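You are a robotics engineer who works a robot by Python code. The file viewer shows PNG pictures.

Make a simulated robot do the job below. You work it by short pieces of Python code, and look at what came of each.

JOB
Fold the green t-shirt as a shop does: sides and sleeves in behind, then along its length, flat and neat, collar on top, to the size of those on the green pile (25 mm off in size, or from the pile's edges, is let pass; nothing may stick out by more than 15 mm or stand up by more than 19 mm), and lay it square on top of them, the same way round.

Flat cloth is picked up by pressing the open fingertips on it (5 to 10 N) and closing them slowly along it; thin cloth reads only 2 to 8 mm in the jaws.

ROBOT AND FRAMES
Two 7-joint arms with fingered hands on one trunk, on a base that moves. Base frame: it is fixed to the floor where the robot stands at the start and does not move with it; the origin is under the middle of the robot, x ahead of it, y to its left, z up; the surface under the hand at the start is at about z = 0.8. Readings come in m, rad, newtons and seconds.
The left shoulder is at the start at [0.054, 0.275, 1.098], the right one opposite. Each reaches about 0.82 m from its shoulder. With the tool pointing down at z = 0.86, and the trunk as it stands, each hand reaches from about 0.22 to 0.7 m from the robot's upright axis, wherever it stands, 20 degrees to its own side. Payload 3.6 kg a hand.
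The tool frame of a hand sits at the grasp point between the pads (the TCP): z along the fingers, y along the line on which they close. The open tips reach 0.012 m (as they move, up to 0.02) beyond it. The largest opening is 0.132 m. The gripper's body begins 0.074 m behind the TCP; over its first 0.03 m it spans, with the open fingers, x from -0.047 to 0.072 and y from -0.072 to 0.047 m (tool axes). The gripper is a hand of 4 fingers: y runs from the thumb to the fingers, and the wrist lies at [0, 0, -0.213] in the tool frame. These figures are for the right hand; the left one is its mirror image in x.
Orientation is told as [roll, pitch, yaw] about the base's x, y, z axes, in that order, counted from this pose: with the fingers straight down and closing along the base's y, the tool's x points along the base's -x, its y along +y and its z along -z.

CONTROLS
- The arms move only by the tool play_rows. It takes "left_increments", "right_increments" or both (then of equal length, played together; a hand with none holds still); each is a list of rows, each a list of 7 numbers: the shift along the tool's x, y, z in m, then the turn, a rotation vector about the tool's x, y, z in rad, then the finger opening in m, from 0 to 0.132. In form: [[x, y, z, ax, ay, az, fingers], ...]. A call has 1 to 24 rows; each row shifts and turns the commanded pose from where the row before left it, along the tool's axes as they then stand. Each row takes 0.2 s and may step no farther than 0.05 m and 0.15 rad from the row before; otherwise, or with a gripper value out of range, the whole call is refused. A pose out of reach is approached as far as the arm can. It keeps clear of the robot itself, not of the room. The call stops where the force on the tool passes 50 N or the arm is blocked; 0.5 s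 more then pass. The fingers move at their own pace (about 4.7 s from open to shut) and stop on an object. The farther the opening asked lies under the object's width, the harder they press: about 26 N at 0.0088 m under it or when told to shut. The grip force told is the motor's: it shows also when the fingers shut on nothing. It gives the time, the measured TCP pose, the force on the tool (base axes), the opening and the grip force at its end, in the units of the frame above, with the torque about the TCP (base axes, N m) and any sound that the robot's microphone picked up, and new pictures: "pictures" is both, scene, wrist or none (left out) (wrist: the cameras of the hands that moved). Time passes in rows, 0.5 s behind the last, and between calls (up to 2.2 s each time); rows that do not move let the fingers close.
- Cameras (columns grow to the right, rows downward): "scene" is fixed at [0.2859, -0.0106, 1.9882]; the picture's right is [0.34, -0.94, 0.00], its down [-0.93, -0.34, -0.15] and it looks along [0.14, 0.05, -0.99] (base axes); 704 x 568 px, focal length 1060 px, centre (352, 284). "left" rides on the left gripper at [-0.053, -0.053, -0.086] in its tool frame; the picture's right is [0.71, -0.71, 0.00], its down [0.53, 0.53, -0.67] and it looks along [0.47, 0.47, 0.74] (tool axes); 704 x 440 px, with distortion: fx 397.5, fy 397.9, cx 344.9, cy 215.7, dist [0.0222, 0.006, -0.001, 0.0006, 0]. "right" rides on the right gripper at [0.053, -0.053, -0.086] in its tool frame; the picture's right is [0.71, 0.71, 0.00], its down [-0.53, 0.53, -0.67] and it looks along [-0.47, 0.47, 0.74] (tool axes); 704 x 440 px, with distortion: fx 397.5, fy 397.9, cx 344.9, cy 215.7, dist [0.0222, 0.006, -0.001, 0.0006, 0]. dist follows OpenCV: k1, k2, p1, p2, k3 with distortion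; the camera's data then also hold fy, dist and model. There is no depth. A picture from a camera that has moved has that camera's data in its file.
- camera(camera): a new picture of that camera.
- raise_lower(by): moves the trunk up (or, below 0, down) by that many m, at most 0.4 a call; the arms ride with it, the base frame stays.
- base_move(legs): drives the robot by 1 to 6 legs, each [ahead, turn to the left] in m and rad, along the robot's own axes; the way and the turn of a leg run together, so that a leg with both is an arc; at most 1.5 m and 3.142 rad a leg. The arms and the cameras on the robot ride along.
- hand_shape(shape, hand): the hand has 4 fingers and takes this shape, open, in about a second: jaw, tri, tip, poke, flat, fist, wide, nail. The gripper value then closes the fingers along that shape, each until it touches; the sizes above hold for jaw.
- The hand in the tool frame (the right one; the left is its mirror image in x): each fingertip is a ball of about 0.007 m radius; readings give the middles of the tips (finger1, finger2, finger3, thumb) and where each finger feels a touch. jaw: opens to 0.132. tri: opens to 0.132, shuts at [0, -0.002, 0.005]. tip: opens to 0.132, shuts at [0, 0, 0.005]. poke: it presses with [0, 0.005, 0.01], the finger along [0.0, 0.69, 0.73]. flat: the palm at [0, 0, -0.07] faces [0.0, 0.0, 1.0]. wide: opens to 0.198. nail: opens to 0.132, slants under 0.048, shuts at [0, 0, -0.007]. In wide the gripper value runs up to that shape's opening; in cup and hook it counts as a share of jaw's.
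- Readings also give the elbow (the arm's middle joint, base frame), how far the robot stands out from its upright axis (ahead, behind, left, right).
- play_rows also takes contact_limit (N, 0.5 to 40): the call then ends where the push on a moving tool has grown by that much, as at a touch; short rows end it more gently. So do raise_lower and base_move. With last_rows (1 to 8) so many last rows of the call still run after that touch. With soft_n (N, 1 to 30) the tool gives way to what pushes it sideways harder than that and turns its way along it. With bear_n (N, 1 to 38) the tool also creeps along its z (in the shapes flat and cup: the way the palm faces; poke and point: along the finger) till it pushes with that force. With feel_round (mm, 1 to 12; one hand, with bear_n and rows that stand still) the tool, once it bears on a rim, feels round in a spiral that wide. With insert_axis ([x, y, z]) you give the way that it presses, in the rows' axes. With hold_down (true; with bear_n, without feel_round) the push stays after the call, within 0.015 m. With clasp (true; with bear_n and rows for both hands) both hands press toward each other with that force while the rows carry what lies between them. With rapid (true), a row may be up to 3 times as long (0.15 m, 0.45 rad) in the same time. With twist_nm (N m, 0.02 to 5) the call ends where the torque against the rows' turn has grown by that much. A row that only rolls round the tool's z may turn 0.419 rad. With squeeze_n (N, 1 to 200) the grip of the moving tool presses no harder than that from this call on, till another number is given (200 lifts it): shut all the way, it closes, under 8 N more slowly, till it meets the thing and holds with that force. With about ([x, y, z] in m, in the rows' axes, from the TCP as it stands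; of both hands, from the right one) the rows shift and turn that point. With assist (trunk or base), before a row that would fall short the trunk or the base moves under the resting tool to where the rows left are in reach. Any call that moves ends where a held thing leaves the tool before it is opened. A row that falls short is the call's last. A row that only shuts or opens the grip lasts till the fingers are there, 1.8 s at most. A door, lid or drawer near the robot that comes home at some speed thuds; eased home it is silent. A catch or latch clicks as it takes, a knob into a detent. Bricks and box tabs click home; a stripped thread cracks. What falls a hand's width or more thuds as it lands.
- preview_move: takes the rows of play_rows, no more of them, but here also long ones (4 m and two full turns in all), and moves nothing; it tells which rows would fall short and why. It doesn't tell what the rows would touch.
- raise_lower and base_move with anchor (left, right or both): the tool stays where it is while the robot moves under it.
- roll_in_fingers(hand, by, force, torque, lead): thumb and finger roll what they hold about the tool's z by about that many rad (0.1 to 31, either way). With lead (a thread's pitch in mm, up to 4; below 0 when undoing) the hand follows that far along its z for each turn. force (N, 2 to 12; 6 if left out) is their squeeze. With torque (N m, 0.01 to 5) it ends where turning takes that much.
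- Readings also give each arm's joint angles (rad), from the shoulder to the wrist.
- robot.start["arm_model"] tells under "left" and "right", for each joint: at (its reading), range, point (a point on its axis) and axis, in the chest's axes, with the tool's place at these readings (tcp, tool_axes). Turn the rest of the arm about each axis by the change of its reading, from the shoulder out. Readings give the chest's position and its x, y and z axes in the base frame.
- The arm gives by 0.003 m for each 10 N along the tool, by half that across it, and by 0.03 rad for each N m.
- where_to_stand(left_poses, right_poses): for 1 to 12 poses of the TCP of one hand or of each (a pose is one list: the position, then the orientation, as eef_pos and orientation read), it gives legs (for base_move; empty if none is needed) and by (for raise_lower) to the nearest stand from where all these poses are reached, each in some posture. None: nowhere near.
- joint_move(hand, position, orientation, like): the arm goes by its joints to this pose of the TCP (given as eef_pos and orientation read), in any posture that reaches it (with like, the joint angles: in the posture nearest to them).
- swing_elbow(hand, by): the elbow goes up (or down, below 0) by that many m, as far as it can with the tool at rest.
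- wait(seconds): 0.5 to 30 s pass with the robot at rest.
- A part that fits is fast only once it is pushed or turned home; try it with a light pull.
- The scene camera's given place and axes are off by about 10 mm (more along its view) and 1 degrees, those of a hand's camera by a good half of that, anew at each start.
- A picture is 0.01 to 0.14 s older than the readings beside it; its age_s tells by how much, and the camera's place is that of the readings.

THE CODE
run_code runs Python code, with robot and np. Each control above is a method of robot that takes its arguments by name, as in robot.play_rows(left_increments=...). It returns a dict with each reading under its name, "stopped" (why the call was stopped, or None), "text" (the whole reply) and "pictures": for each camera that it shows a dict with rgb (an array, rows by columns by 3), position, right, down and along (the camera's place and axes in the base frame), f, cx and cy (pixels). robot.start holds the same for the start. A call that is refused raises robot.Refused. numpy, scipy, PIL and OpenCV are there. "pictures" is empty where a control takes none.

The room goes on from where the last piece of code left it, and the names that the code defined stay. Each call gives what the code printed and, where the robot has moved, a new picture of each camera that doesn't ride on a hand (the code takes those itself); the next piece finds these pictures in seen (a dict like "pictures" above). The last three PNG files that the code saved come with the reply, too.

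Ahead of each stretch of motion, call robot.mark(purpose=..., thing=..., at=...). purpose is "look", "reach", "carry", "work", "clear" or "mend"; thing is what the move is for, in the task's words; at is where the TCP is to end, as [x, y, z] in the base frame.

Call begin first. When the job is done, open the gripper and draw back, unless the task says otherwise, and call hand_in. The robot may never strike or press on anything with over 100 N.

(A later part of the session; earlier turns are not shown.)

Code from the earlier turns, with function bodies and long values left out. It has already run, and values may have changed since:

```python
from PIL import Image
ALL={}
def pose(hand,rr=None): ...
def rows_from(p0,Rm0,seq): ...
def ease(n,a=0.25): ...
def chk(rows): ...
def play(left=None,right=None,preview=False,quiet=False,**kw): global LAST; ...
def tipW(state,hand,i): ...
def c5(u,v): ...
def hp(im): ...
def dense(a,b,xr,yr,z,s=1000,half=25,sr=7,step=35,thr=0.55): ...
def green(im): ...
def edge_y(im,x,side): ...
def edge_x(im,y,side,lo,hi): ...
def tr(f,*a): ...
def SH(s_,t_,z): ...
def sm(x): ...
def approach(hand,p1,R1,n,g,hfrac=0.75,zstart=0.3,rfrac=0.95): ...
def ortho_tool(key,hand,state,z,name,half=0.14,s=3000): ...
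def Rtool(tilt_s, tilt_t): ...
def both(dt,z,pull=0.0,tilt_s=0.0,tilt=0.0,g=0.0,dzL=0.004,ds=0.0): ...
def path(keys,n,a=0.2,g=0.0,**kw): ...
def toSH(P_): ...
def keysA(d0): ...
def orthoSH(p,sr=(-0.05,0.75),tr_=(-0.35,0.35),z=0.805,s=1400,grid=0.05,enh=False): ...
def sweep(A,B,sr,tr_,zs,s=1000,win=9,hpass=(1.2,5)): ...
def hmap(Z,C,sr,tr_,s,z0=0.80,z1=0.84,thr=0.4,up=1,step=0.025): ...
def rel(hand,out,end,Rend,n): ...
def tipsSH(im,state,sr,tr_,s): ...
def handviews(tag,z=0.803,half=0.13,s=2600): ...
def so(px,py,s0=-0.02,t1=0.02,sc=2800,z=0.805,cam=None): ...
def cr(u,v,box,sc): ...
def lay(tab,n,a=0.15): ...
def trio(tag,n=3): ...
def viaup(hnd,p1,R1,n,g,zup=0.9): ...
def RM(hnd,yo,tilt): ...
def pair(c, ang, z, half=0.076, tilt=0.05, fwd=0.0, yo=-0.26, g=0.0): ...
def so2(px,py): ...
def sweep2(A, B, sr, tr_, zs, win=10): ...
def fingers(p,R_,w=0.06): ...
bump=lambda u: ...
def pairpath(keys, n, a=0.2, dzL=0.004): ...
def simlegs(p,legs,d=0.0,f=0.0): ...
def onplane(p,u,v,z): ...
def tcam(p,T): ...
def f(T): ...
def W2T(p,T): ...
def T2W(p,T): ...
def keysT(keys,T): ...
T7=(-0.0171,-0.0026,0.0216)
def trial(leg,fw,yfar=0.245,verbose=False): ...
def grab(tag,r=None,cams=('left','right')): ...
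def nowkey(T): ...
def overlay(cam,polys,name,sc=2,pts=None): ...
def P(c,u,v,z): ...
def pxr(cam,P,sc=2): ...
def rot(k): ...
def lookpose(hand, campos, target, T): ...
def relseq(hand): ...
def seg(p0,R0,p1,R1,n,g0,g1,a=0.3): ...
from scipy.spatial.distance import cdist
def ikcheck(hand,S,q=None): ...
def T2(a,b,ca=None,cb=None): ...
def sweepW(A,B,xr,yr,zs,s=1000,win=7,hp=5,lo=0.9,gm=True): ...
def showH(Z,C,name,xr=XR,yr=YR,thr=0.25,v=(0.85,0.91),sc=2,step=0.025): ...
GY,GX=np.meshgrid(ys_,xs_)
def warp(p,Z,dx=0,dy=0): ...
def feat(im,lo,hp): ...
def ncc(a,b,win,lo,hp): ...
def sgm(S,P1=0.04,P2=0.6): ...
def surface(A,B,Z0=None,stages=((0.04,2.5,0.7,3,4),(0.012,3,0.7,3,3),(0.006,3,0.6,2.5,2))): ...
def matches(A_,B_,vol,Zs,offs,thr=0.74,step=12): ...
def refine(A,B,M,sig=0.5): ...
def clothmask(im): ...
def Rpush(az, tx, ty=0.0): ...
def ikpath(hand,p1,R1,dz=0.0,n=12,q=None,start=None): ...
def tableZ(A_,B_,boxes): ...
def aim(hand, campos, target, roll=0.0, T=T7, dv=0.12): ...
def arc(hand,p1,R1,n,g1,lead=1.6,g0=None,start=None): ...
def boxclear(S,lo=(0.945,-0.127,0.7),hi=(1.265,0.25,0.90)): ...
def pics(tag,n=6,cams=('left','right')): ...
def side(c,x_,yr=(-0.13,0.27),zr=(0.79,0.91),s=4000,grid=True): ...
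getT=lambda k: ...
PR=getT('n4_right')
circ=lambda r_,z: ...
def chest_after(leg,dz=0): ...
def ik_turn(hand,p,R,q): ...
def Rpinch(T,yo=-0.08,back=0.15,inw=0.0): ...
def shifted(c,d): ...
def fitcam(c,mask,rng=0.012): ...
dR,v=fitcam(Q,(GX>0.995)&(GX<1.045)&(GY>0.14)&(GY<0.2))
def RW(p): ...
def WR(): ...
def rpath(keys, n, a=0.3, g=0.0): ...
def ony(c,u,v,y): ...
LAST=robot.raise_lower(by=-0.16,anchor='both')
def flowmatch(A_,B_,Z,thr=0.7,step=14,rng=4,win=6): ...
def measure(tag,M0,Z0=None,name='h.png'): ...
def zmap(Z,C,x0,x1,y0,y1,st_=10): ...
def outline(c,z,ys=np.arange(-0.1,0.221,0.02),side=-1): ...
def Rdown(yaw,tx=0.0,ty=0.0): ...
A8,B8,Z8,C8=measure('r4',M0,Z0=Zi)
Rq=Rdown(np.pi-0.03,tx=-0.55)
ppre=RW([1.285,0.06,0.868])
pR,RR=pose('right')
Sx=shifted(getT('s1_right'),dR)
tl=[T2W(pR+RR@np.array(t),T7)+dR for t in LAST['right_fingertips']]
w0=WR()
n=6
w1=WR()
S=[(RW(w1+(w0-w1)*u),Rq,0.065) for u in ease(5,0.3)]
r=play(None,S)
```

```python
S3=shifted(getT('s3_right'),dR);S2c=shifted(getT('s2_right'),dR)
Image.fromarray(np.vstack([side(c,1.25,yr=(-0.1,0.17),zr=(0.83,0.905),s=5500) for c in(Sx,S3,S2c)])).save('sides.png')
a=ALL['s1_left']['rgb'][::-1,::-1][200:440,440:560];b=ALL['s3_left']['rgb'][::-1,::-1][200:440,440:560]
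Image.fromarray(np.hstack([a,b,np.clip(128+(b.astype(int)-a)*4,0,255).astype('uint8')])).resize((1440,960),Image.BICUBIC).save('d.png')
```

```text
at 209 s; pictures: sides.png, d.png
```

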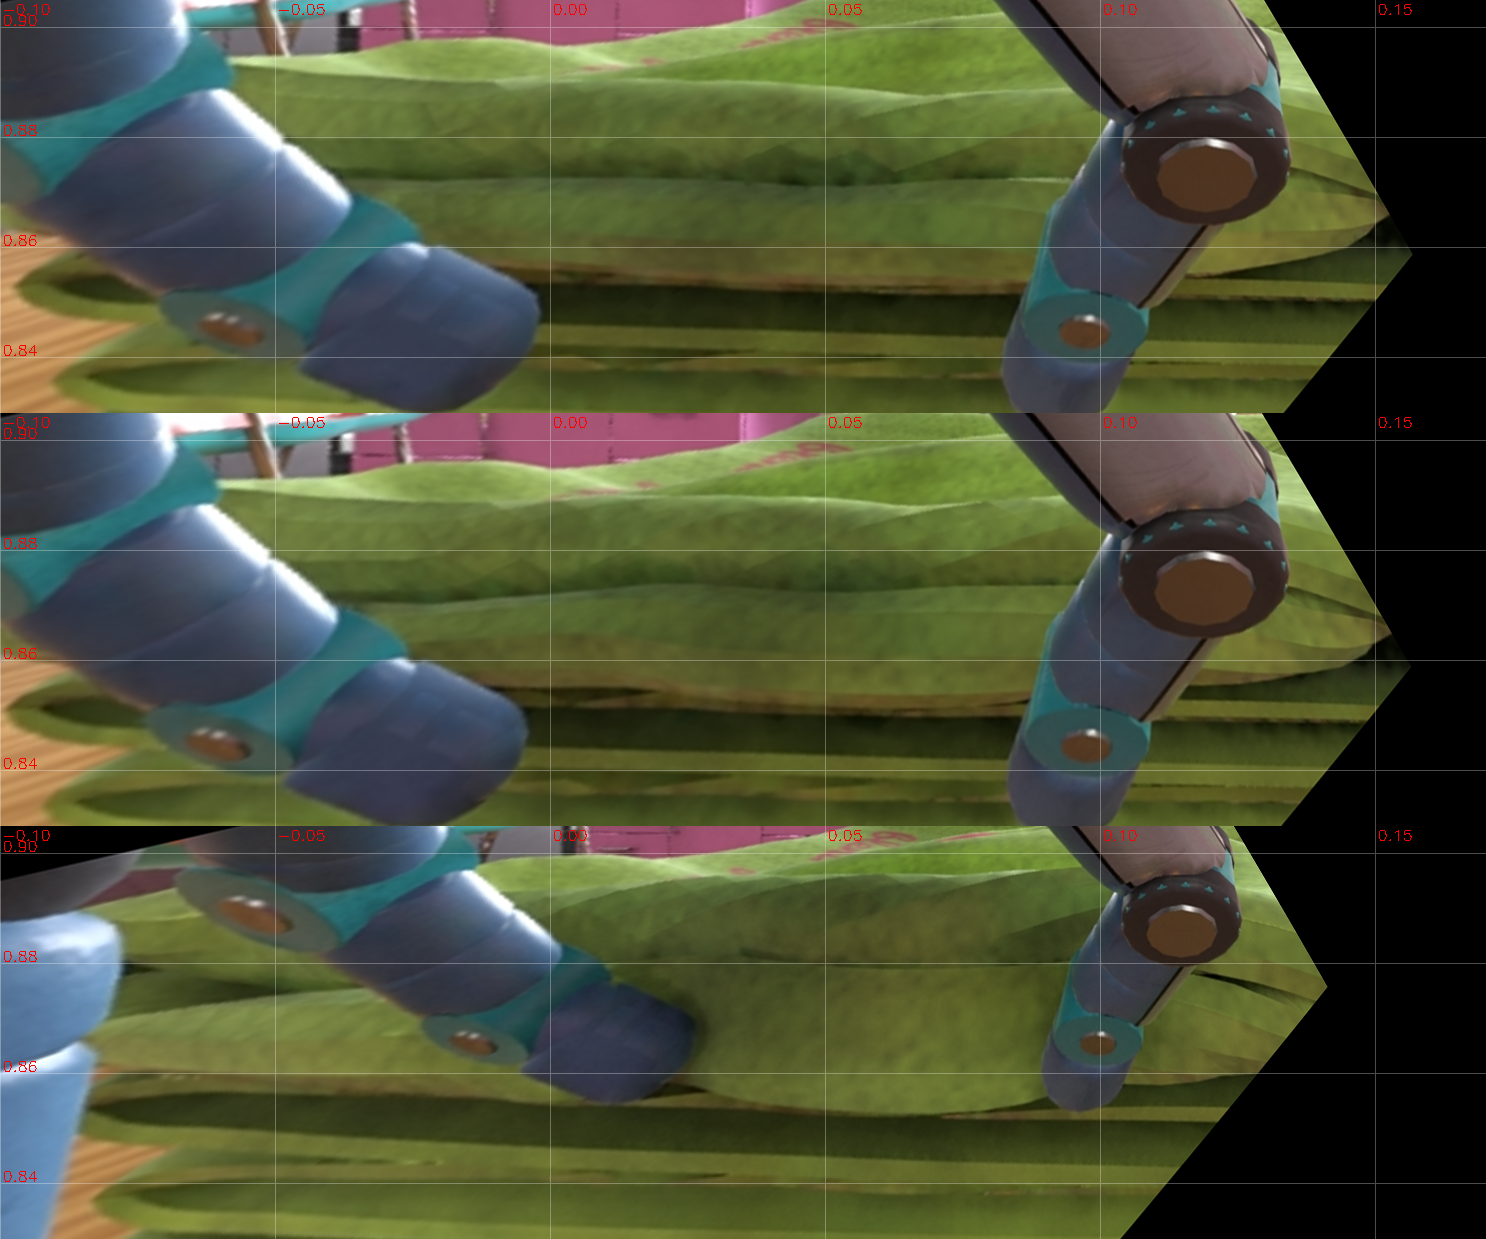

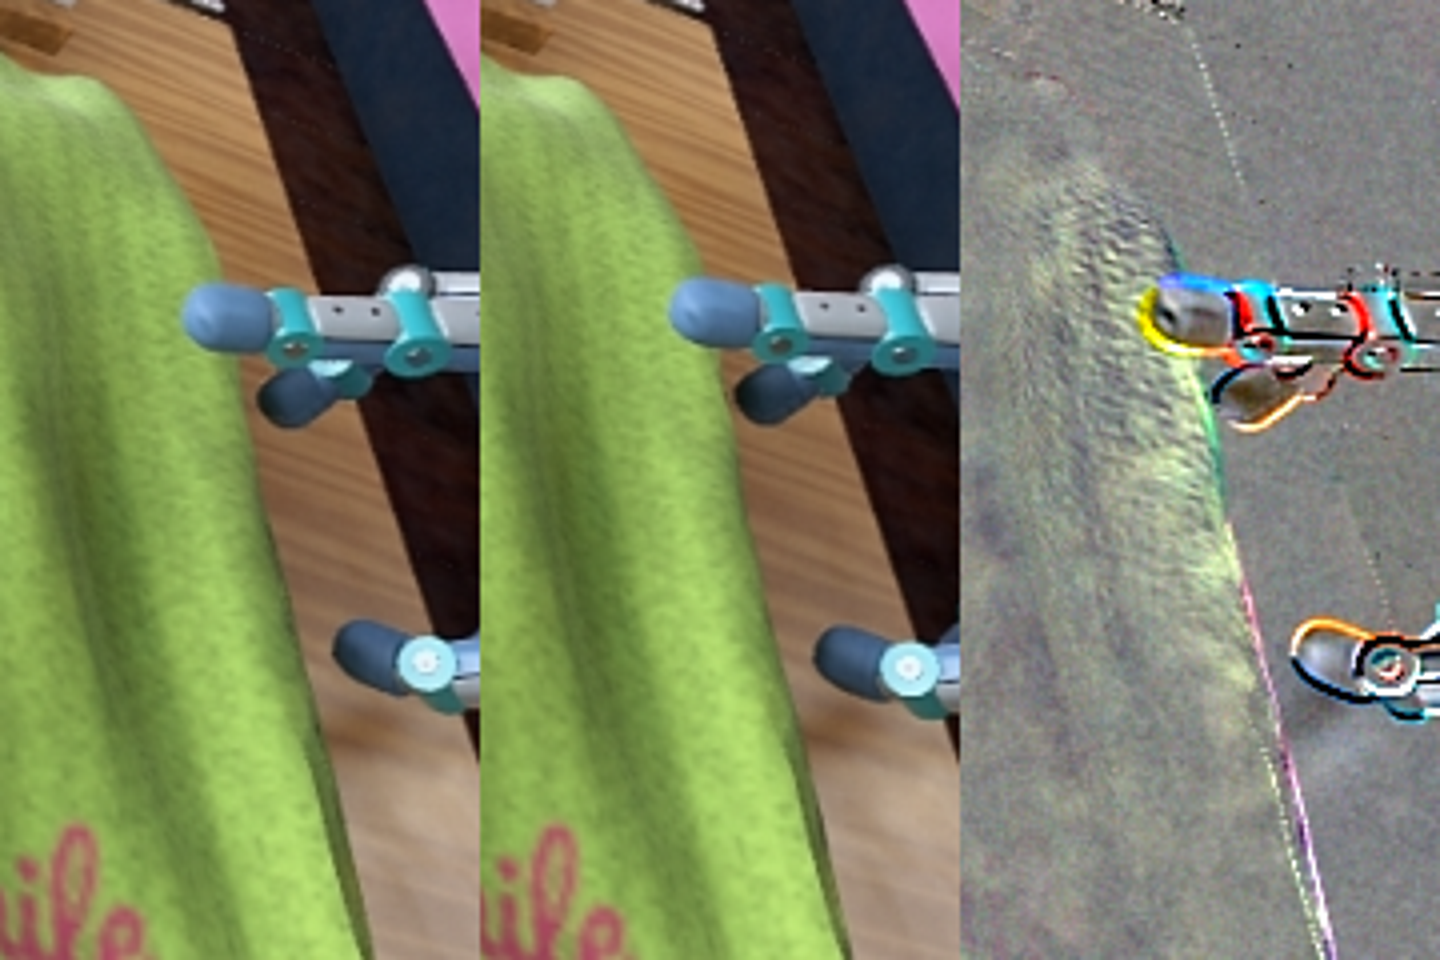

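```python
w0=WR()
S=[(RW([1.284,0.064,0.8685]),Rq,0.058),(RW([1.281,0.069,0.869]),Rq,0.052),(RW([1.277,0.073,0.8695]),Rq,0.046),(RW([1.272,0.075,0.8695]),Rq,0.04),(RW([1.265,0.075,0.8695]),Rq,0.036),(RW([1.257,0.075,0.8695]),Rq,0.036),(RW([1.249,0.075,0.8695]),Rq,0.036),(RW([1.243,0.075,0.8695]),Rq,0.036),(RW([1.240,0.075,0.8695]),Rq,0.036)]
robot.mark(purpose='work',thing='push the lower half of the green t-shirt flush with the pile',at=[float(v) for v in S[-1][0]])
r=play(None,S,contact_limit=5,pictures='wrist');grab('s4',r,cams=('right',));print(WR().round(4))
w1=WR();w2=np.array([1.281,0.07,0.872])
S=[(RW(w1+(w2-w1)*np.array([u,u,u**3])),Rq,min(0.06,0.036+0.006*max(0,i-1))) for i,u in enumerate(ease(6,0.3))]
robot.mark(purpose='clear',thing='green t-shirt',at=[float(v) for v in S[-1][0]])
r=play(None,S);pics('s5',4);print(WR().round(4))
S5=shifted(getT('s5_right'),dR);S4=shifted(getT('s4_right'),dR)
Image.fromarray(np.vstack([side(c,1.25,yr=(-0.1,0.17),zr=(0.83,0.905),s=5500) for c in(S3,S5,S4)])).save('sides.png')
```

```text
{'right_increments': (9, np.float64(0.008), np.float64(0.01))}
t 211.9 stopped None
left [1.0175, -0.1152, 1.0781] [0.349, -0.199, -0.77] F [0.0, 0.0, -0.3] w 0.1308 gf 0.1
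right [1.2445, 0.0717, 0.8704] [0.023, -0.544, 3.119] F [1.8, -0.7, 2.9] w 0.037 gf 0.1
[1.2408 0.0752 0.8699]
{'right_increments': (6, np.float64(0.0084), np.float64(0.007))}
t 213.7 stopped None
left [1.0174, -0.115, 1.0781] [0.349, -0.199, -0.77] F [-0.1, -0.1, -0.3] w 0.1308 gf 0.1
right [1.2836, 0.0671, 0.872] [0.014, -0.55, 3.124] F [-0.3, -0.6, 0.8] w 0.0605 gf 0.2
[1.2798 0.0699 0.8715]
at 214 s; pictures: scene, s5_left.png, s5_right.png, sides.png
```

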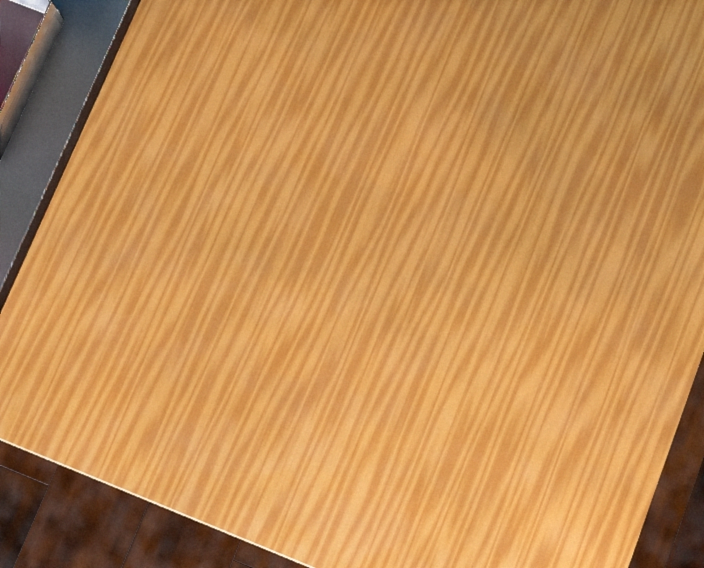

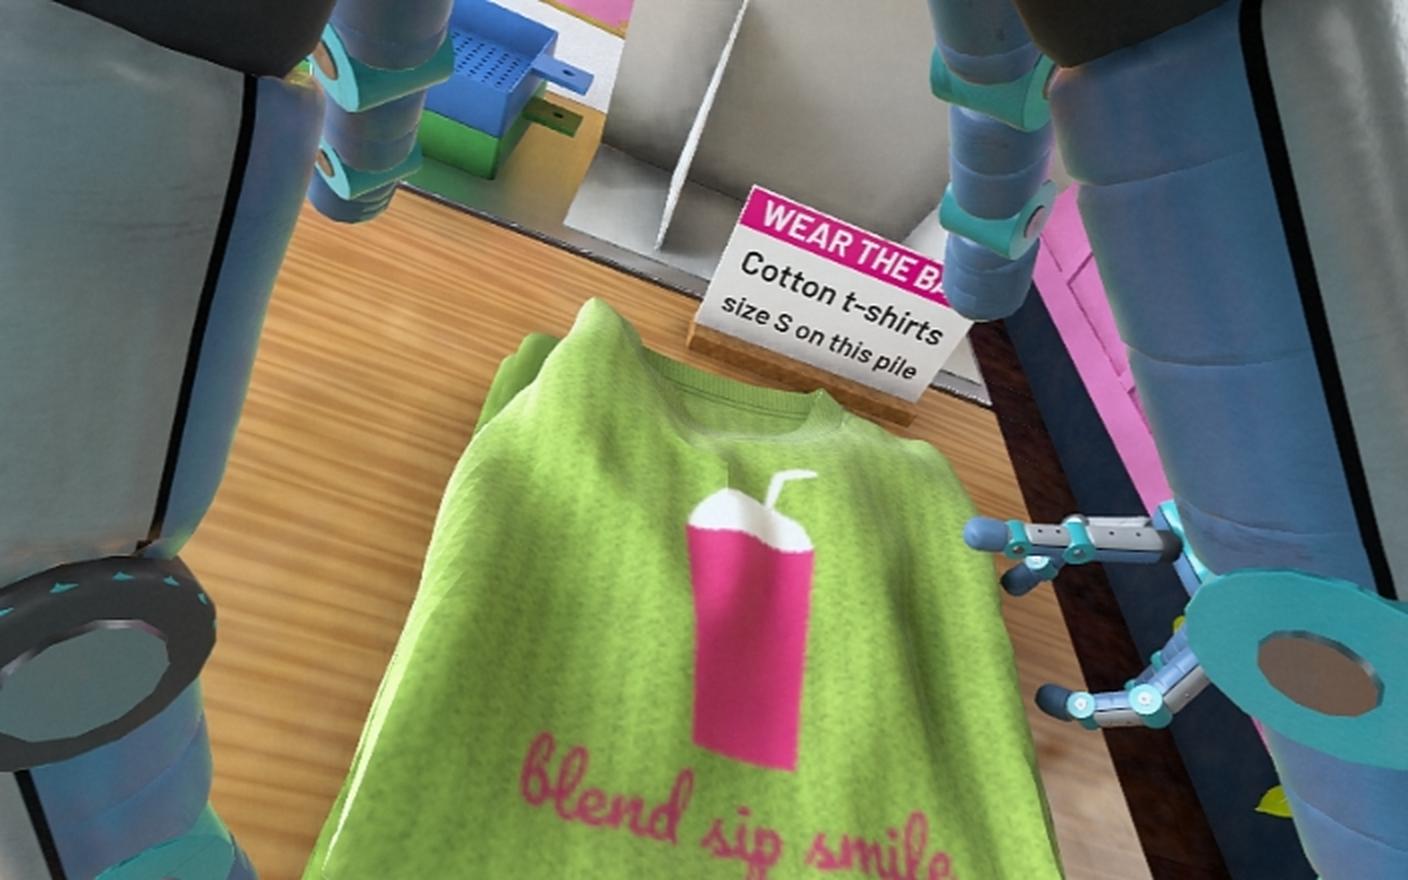

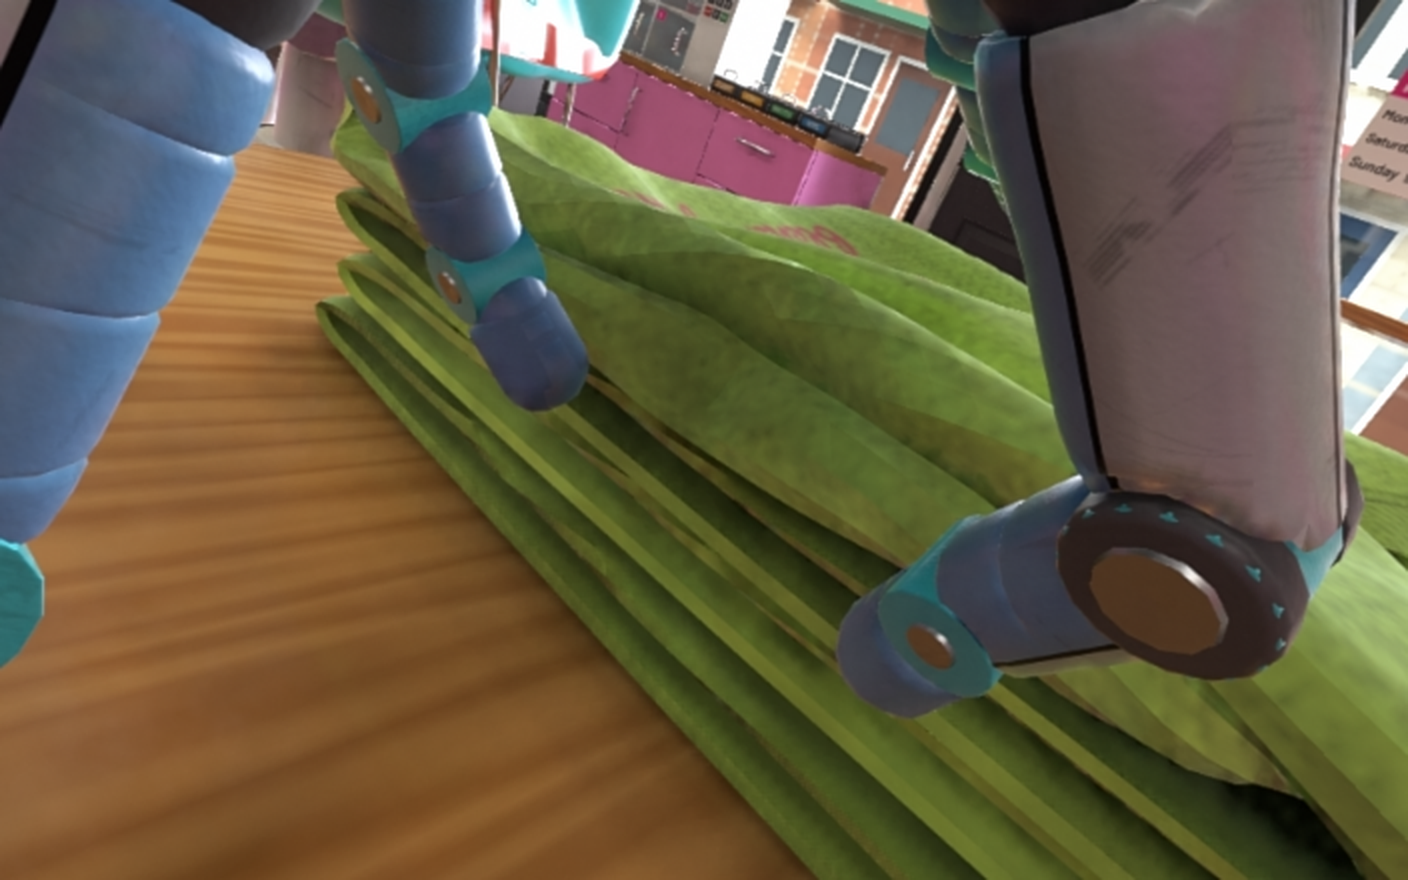

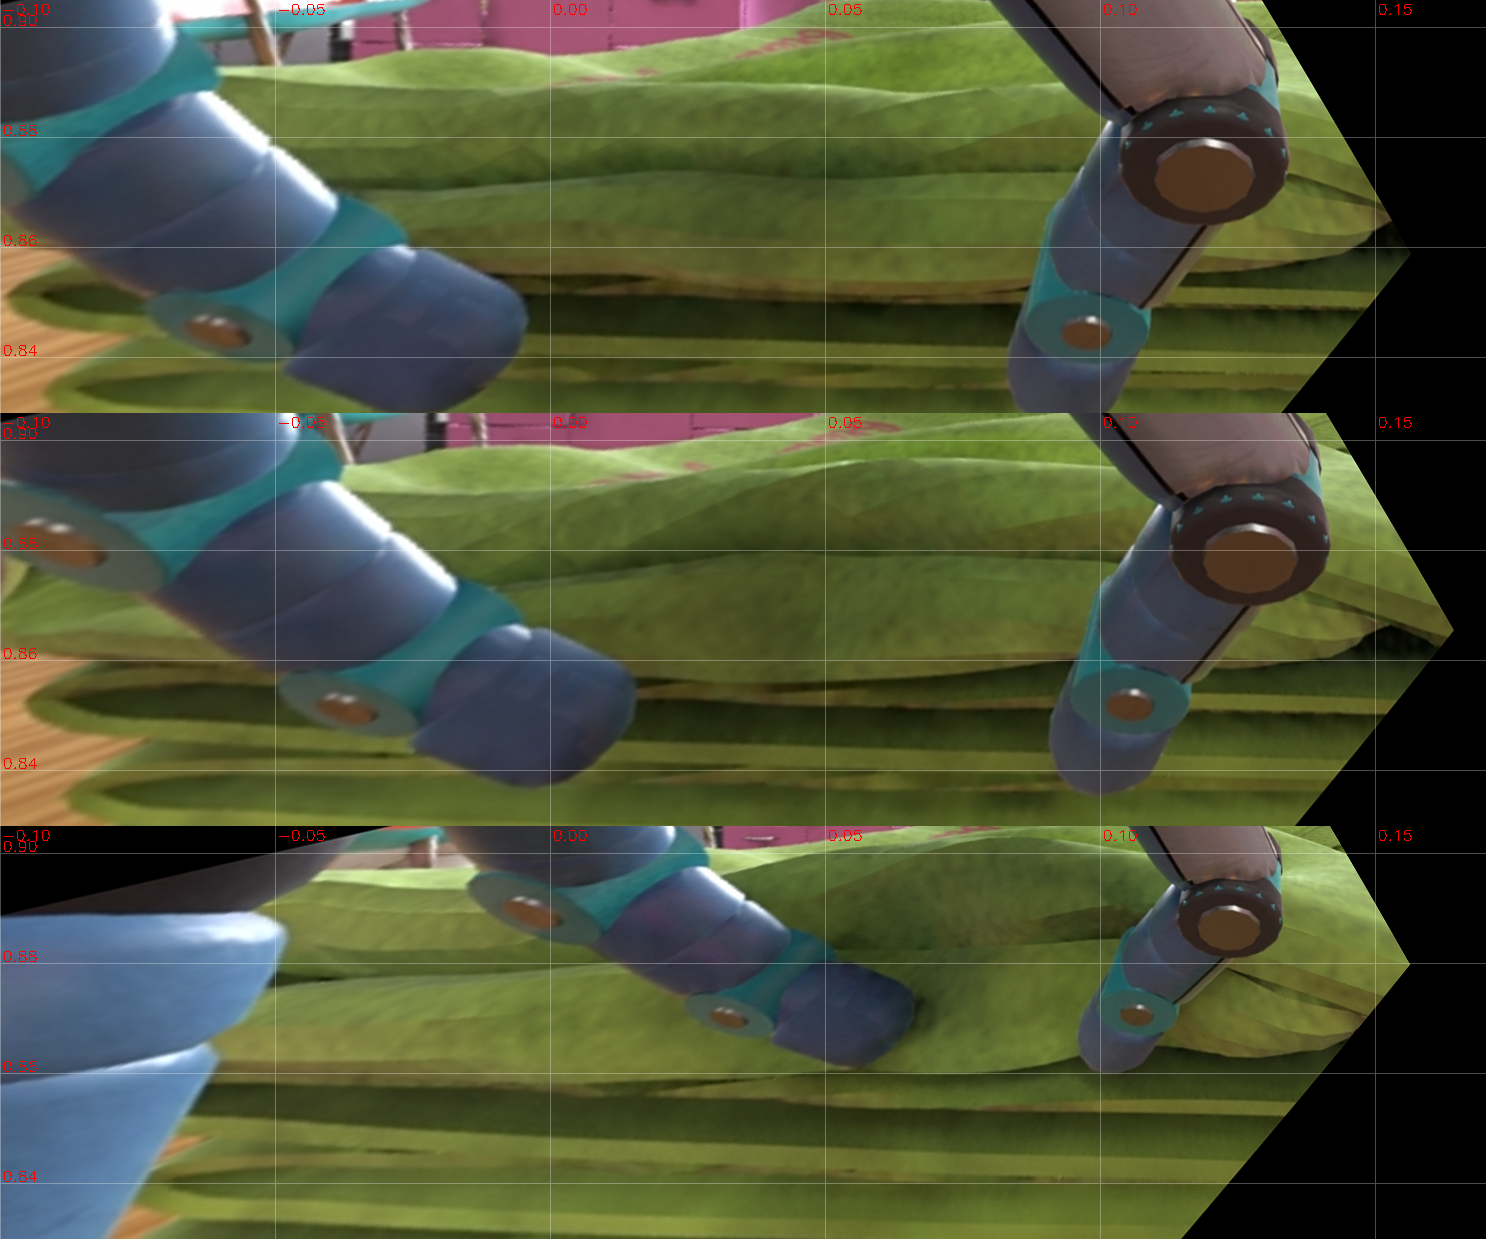

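```python
pr,Rr=aim('right',np.array((1.315,-0.05,1.21)),(1.125,0.055,0.88),-0.05,dv=0.10)
p_,Rm_=pose('right')
S=arc('right',pr,Rr,14,0.132,lead=0.55)
ikcheck('right',S);print(boxclear(S,hi=(1.258,0.25,0.897)),chk(rows_from(p_,Rm_,S)))
print(min(cdist(fingers(*pose('left'),0.13),fingers(*s_)).min() for s_ in S))
robot.mark(purpose='clear',thing='green t-shirt',at=[float(v) for v in pr])
r=play(None,S);pics('t1',10)
```

```text
right err 0.0 0.0 margin 0.08 dq 0.23 q [ 1.91  1.92 -1.27  2.15 -1.    1.93  2.48] elbow [ 1.49 -0.12  1.23]
[0.019 0.016 0.033 0.067 0.099 0.127 0.152 0.173 0.19  0.203 0.211 0.214
 0.215 0.214] (14, np.float64(0.0345), np.float64(0.122))
0.12731479485657
{'right_increments': (14, np.float64(0.0345), np.float64(0.122))}
t 216.9 stopped None
left [1.0174, -0.1149, 1.078] [0.347, -0.199, -0.77] F [0.2, 0.0, -0.6] w 0.1308 gf 0.1
right [1.2569, -0.0163, 1.1208] [-0.058, 0.017, 1.913] F [-0.1, -0.4, 0.2] w 0.1317 gf 0.2
at 217 s; pictures: scene, t1_left.png, t1_right.png
```

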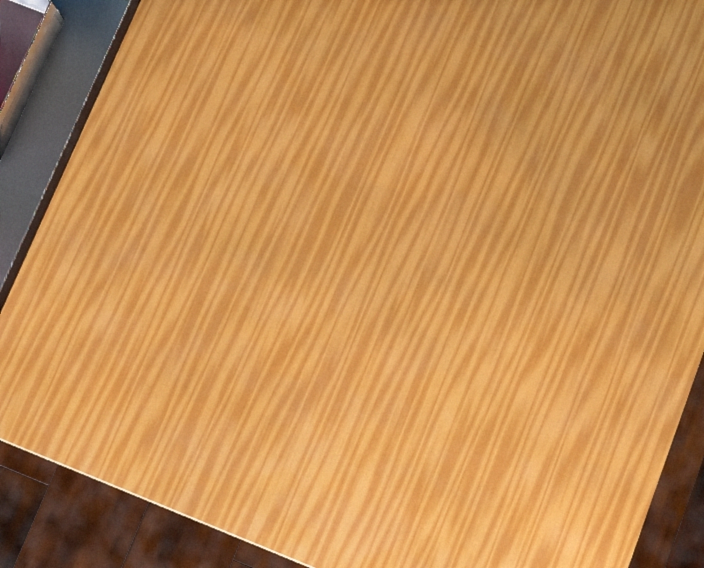

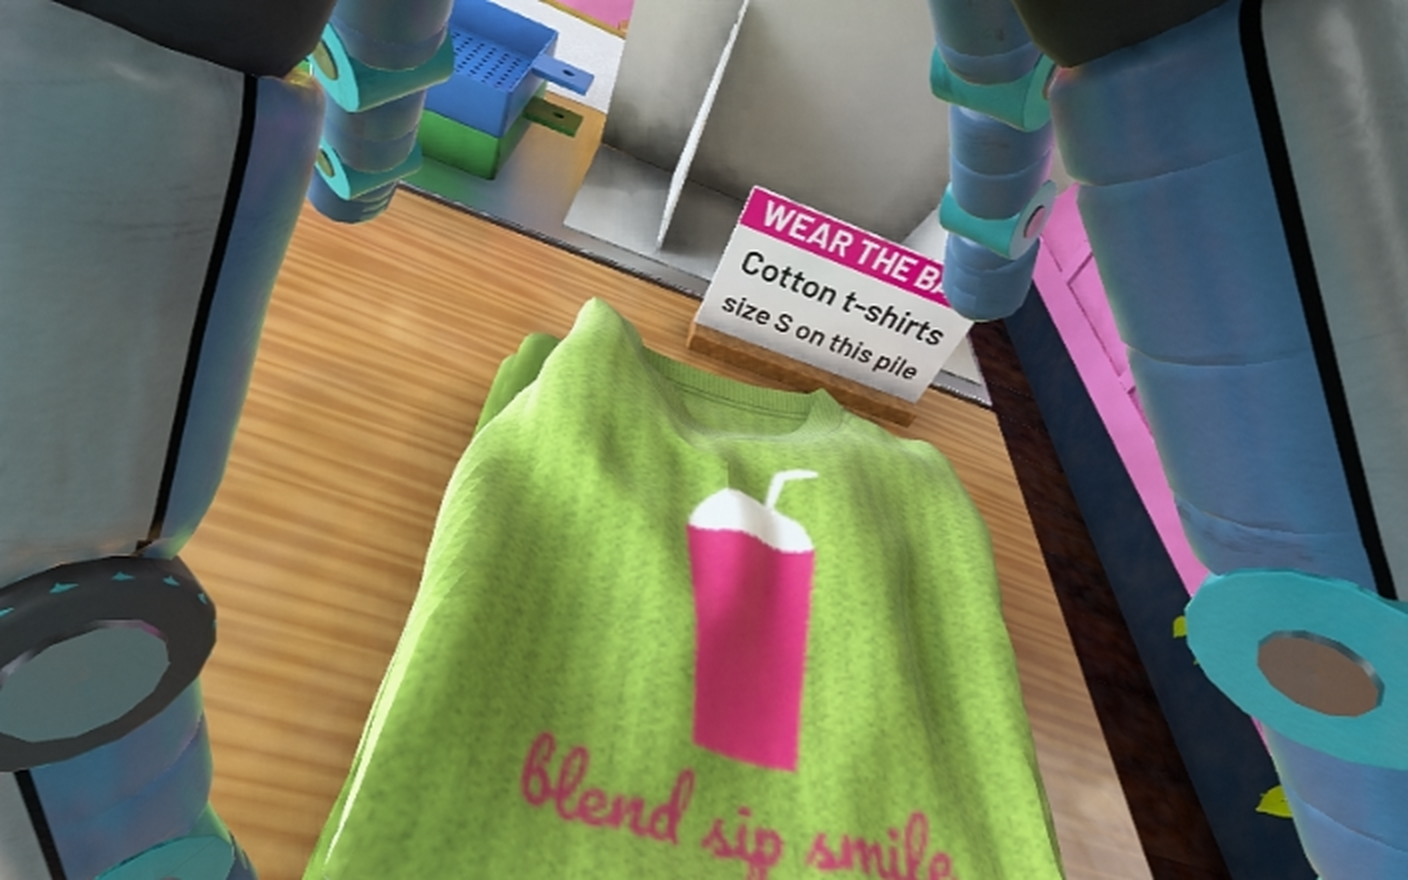

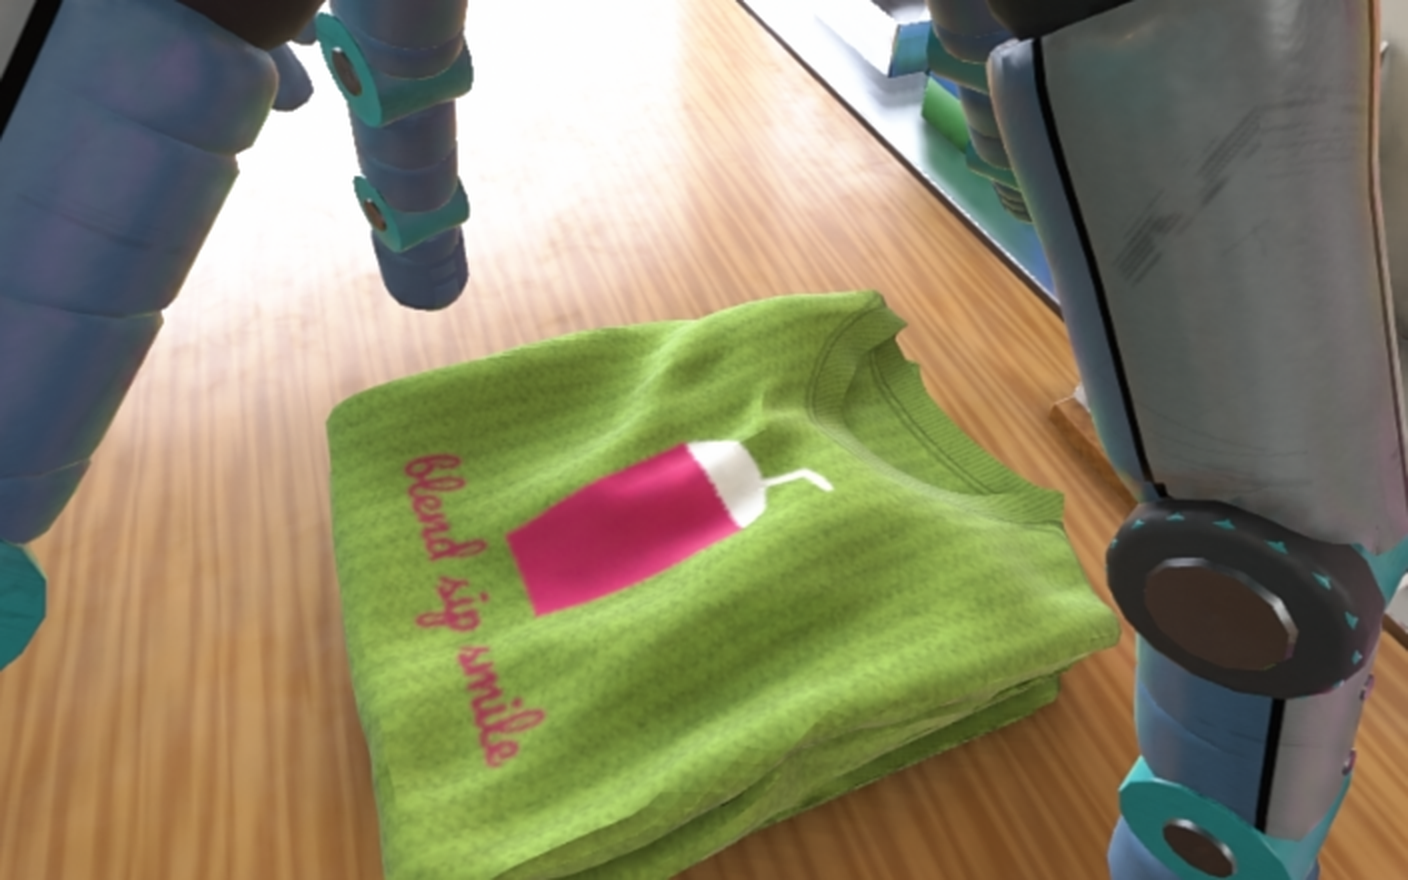

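View t1_left.png

```text
The path t1_left.png is not an absolute path, it should start with `/`. Maybe you meant /t1_left.png?
```

```python
M0=[((693,743),(507,536)),((796,771),(535,615)),((687,525),(684,443)),((812,550),(740,529)),((816,474),(830,489)),((780,477),(808,473))]
a9,b9,Z9,C9=measure('t1',M0,Z0=Z8)
zmap(Z9,C9,960,1270,-120,250,10)
m=(C9>0.55)&(GX>0.98)&(GX<1.24)&(GY>-0.11)&(GY<0.22)
print(np.percentile((Z9[m]-0.8)*1000,[1,5,25,50,75,95,99,99.9]))
for c in (a9,b9):
    for z in (0.86,0.875):
        print(z,outline(c,z,side=-1));print(z,outline(c,z,side=1))
Image.fromarray(np.vstack([np.array(Image.open('t1_left.png')),np.array(Image.open('t1_right.png'))])).save('both.png')
```

```text
[-0.0006 -0.0001  0.0008  0.0001  0.0004  0.0003  0.0009  0.001  -0.0004
  0.0004 -0.0003 -0.0002] rms mm 0.12
225 [ 0.0004 -0.0002  0.0002 -0.0004  0.0008  0.0004  0.0001  0.0004 -0.0011
  0.0009 -0.0004  0.0002] rms mm 0.06
216 [ 0.0008  0.0007  0.0002 -0.0002  0.0008  0.0004  0.0004 -0.0005 -0.0014
  0.0008 -0.0005  0.0001] rms mm 0.04
212 [ 0.0009  0.0008  0.0002 -0.0001  0.0008  0.0003  0.0004 -0.0006 -0.0014
  0.0007 -0.0005  0.    ] rms mm 0.05
(0.87, 0.91) (0.05, 0.25) 0.798 0.4
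(0.93, 1.03) (0.33, 0.39) 0.797 0.85
        250  240  230  220  210  200  190  180  170  160  150  140  130  120  110  100   90   80   70   60   50   40   30   20   10    0  -10  -20  -30  -40  -50  -60  -70  -80  -90 -100 -110 -120
1270      .    .   90   71   72   75    .   83   83   95   89    .    .   74    .   83   76   69   69   75   81    .   84   82   92   94    .    .    .    .    .    .    .    .    .    .    .    .
1260      .    .   98   82   76   78   83   83    .   85   89   95    .    .    .   80   73    .    .   72   73   71   73   73   77   93    .  105    .    .    .    .    .    .    .    .    .    .
1250      .   92    .   63   67    .   81    .    .   91    .   99   98    .    .    .   83    .    .    .   76   72   70   71   73   96  104    .   97  103  112    .    .    .    .    .    .    .
1240     82   77   58   59   63   87   90    .    .    .    .   90   91   93   94   95   96   95   96   96   90   90    .    .    .    .    .   81   87    .  102  112  117    .    .    .    .    .
1230      .    .   57   56   63   72    .    .    .    .    .   90   91   92   92   93   94   94   95   95   96   95   93   92   92    .   89   88   87   87   88   89   99    .    .    .    .    .
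1220      .    .    .   63   65   76   84    .   90    .    .   89   90   90   90   90   90   91   91   90   90   90   89   88   87   86   85   83   82   81   81   82    .    .    .    .    .    .
1210     64    .    .   63   68   74   80   86    .   88   89   89   89   88   87   87   87   86   86   85   84   83   82   80   79   78   78   77   77   77   77   78    .  132    .    .    .    .
1200     62    .   62   62   65   72   78   83   89   88   89   89   88   87   86   86   85   85   84   82   81   80   79   78   77   76   76   76   77   78   79   80    .    .    .    .    .    .
1190     60    .   63   61   63    .   76   79   84   87   89   89   88   88   87   88   88   89   87   85   83   81   80   79   79   79   80   81   81   81   80   80   81    .  160    .    .    .
1180      .    .    .    .   63   67   71   78   83   87   89   89   89   90   91   91   93   94   94   92    .    .   91    .    .   87   86   85   83   82   80   78   77    .  146  160    .    .
1170      .    .    .    .   62   65   70   75   81   86   89   91   92   93   94   95   96   97   97   97   96   95   95   94   91   89   87   85   83   80   78   77   76  105  139  155    .    .
1160      .    .   72    .   61   62   65    .   78   85   89   92   94   95   97   98   98   99   98   97   96   95   93   91   89   88   86   84   82   80   77   76   76   93  129  152    .    .
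1150     99    .    .    .   59   60   63   68   80   85   88   91   94   96   98   98   98   98   97   96   94   92   89   87   85   83   82   82   81   79   78   76   77    .    .  150    .    .
1140    101    .    .   59   58   59   60   63   70   79   87   90   93   95   97   97   96   95   93   91   89   86   83   80   78   77   76   76   76   76   76   75   76   82    .  149    .    .
1130      .    .   57   58   58   58   59   60   65   75    .   89   92   93   94   93   92   89   87   85   83   81   78   76   74   73   72   71   72   72   72   72   73   78    .  143    .    .
1120      .   98   65   59   58   59   59   59    .   72    .   86   90   91   91   89   88   86   84   82   80   77   76   73   72   72   70   70   70   69   69   69   70   73    .  134    .    .
1110      .   95   89   59   58   59   59   60   63   69    .   85   88   89   88   86   87   86   86   86    .    .    .   75   75   74   72   70   69   69   69   69   70   72    .  131    .    .
1100      .    .    .   59   59   59   59   61   63   67   74   82   86   87   88   88   89   90   90   89   87   86   86   82   80   78   75   73   71   71   70   69   70   72    .  131    .    .
1090     67    .   78   61   58   59   59   61   64   66   69   77   84   88   91   93   92   91   89   88   87   86   86   85   84   82   79   77   75   73   72   71   71   72    .  121    .    .
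1080     64   84   79    .   59   59   59   61   64   66   65   71   82   87   91   91   88   86   85   85   84   85   85   86   86   84   82   80   78   76   74   72   72   73    .    .    .    .
1070     58   63   61    .   59   59   59   61   66   71   73   78   83   86   90   87   85   85   85   86   86   86   87   87   86   85   83   81   79   77   75   74   73   75    .    .    .    .
1060     59   60   55   58   59    .   64   63   68   79   81   83   86   89   90   87   87   87   88   89   89   89   88   86   83   82   80   79   77   76   75   74   74   77    .    .    .  174
1050     59   61    .   59    .    .   67   68   80   84   85   88   89   90   90   89   89   88   89   90   90   86   83   81   79   77   76   75   74   74   74   74   75   78    .    .    .  174
1040     59   61    .    .   70    .    .   84   88   89   90   91   92   92   91   90   88   89   90   90   86   81   78   76   75   74   74   74   74   74   74   75   76   78    .    .    .  185
1030     59    .   80   77   81   85   89   91   92   92   93   93   94   93   93   91   91   92   92   88   81   77   75   75   75   75   74   74   75   75   76   77   78   80   81    .  122  171
1020     72   76    .    .   85   89   92   94   96   96   95   95   95   95   94   94   94   93   89   83   78   76   76   76   76   77   77   77   77   78   79   80   81   83   83    .    .    .
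1010     80   84   87    .    .   89   92   94   96   97   96   95   95   95   95   95   93   90   84   79   77   77   78   80   80   81   82   82   82   83   84   85   85   86   85    .    .    .
1000     84   79   86   83    .   81    .    .   91   93   94   94   93   93   93   92   88   82   80   79   79   81   83   85   87   88   88   89   89   89   89   89   89   88   87    .    .  155
990     84   76   84   79   58   62    .    .    .   88   88   88   88    .   87   83   81   80   80   81   83   86   88   90   92   93   94   94   94   94   94   93   92   90   89   89    .    .
980     81   75   86   81   76    .   67   68   71    .    .   79   80    .   71   79   79   80   81   84   86   89   90   92   93   94   95   95   95   96   96   95   94   93   91   88    .    .
970     83   76   86   82   78   74   70   71   71   67   66   67   66   64   68   72   75   77   79   83    .   85   86   87   89   89   90   90   91    .   93   93   94   94   92   86    .    .
960     82    .   86   83   77   66   62   73   74   69   69   73   75   69   67   71   74   75   76   78   86   86   86   85    .   92   98   89   85   85   84   85   88   97    .   86    .    .
[ 58.47325215  61.25669772  76.35695343  84.61187396  89.79898509
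  95.63225457 114.24327444 157.21546668]
0.86 [0, 966, 967, 967, 968, 970, 969, 967, 967, 967, 967, 967, 967, 968, 974, 978, 1001]
0.86 [0, 1098, 1232, 1259, 1261, 1262, 1264, 1265, 1268, 1268, 1272, 1274, 1277, 1275, 1270, 1264, 1212]
0.875 [967, 968, 968, 969, 969, 970, 968, 966, 967, 968, 968, 968, 969, 974, 979, 1000, 1002]
0.875 [989, 1132, 1244, 1245, 1246, 1249, 1250, 1253, 1253, 1256, 1258, 1261, 1261, 1255, 1250, 1197, 1030]
0.86 [944, 939, 938, 939, 941, 940, 941, 942, 945, 951, 956, 964, 962, 963, 965, 972, 979]
0.86 [1216, 1226, 1235, 1245, 1250, 1250, 1250, 1252, 1254, 1255, 1257, 1259, 1260, 1260, 1249, 1250, 1211]
0.875 [962, 955, 954, 955, 957, 957, 957, 959, 962, 968, 973, 978, 978, 979, 983, 991, 998]
0.875 [1219, 1229, 1238, 1248, 1253, 1253, 1254, 1255, 1257, 1259, 1260, 1262, 1263, 1254, 1252, 1250, 1190]
at 217 s; pictures: h.png, w.png, both.png
```

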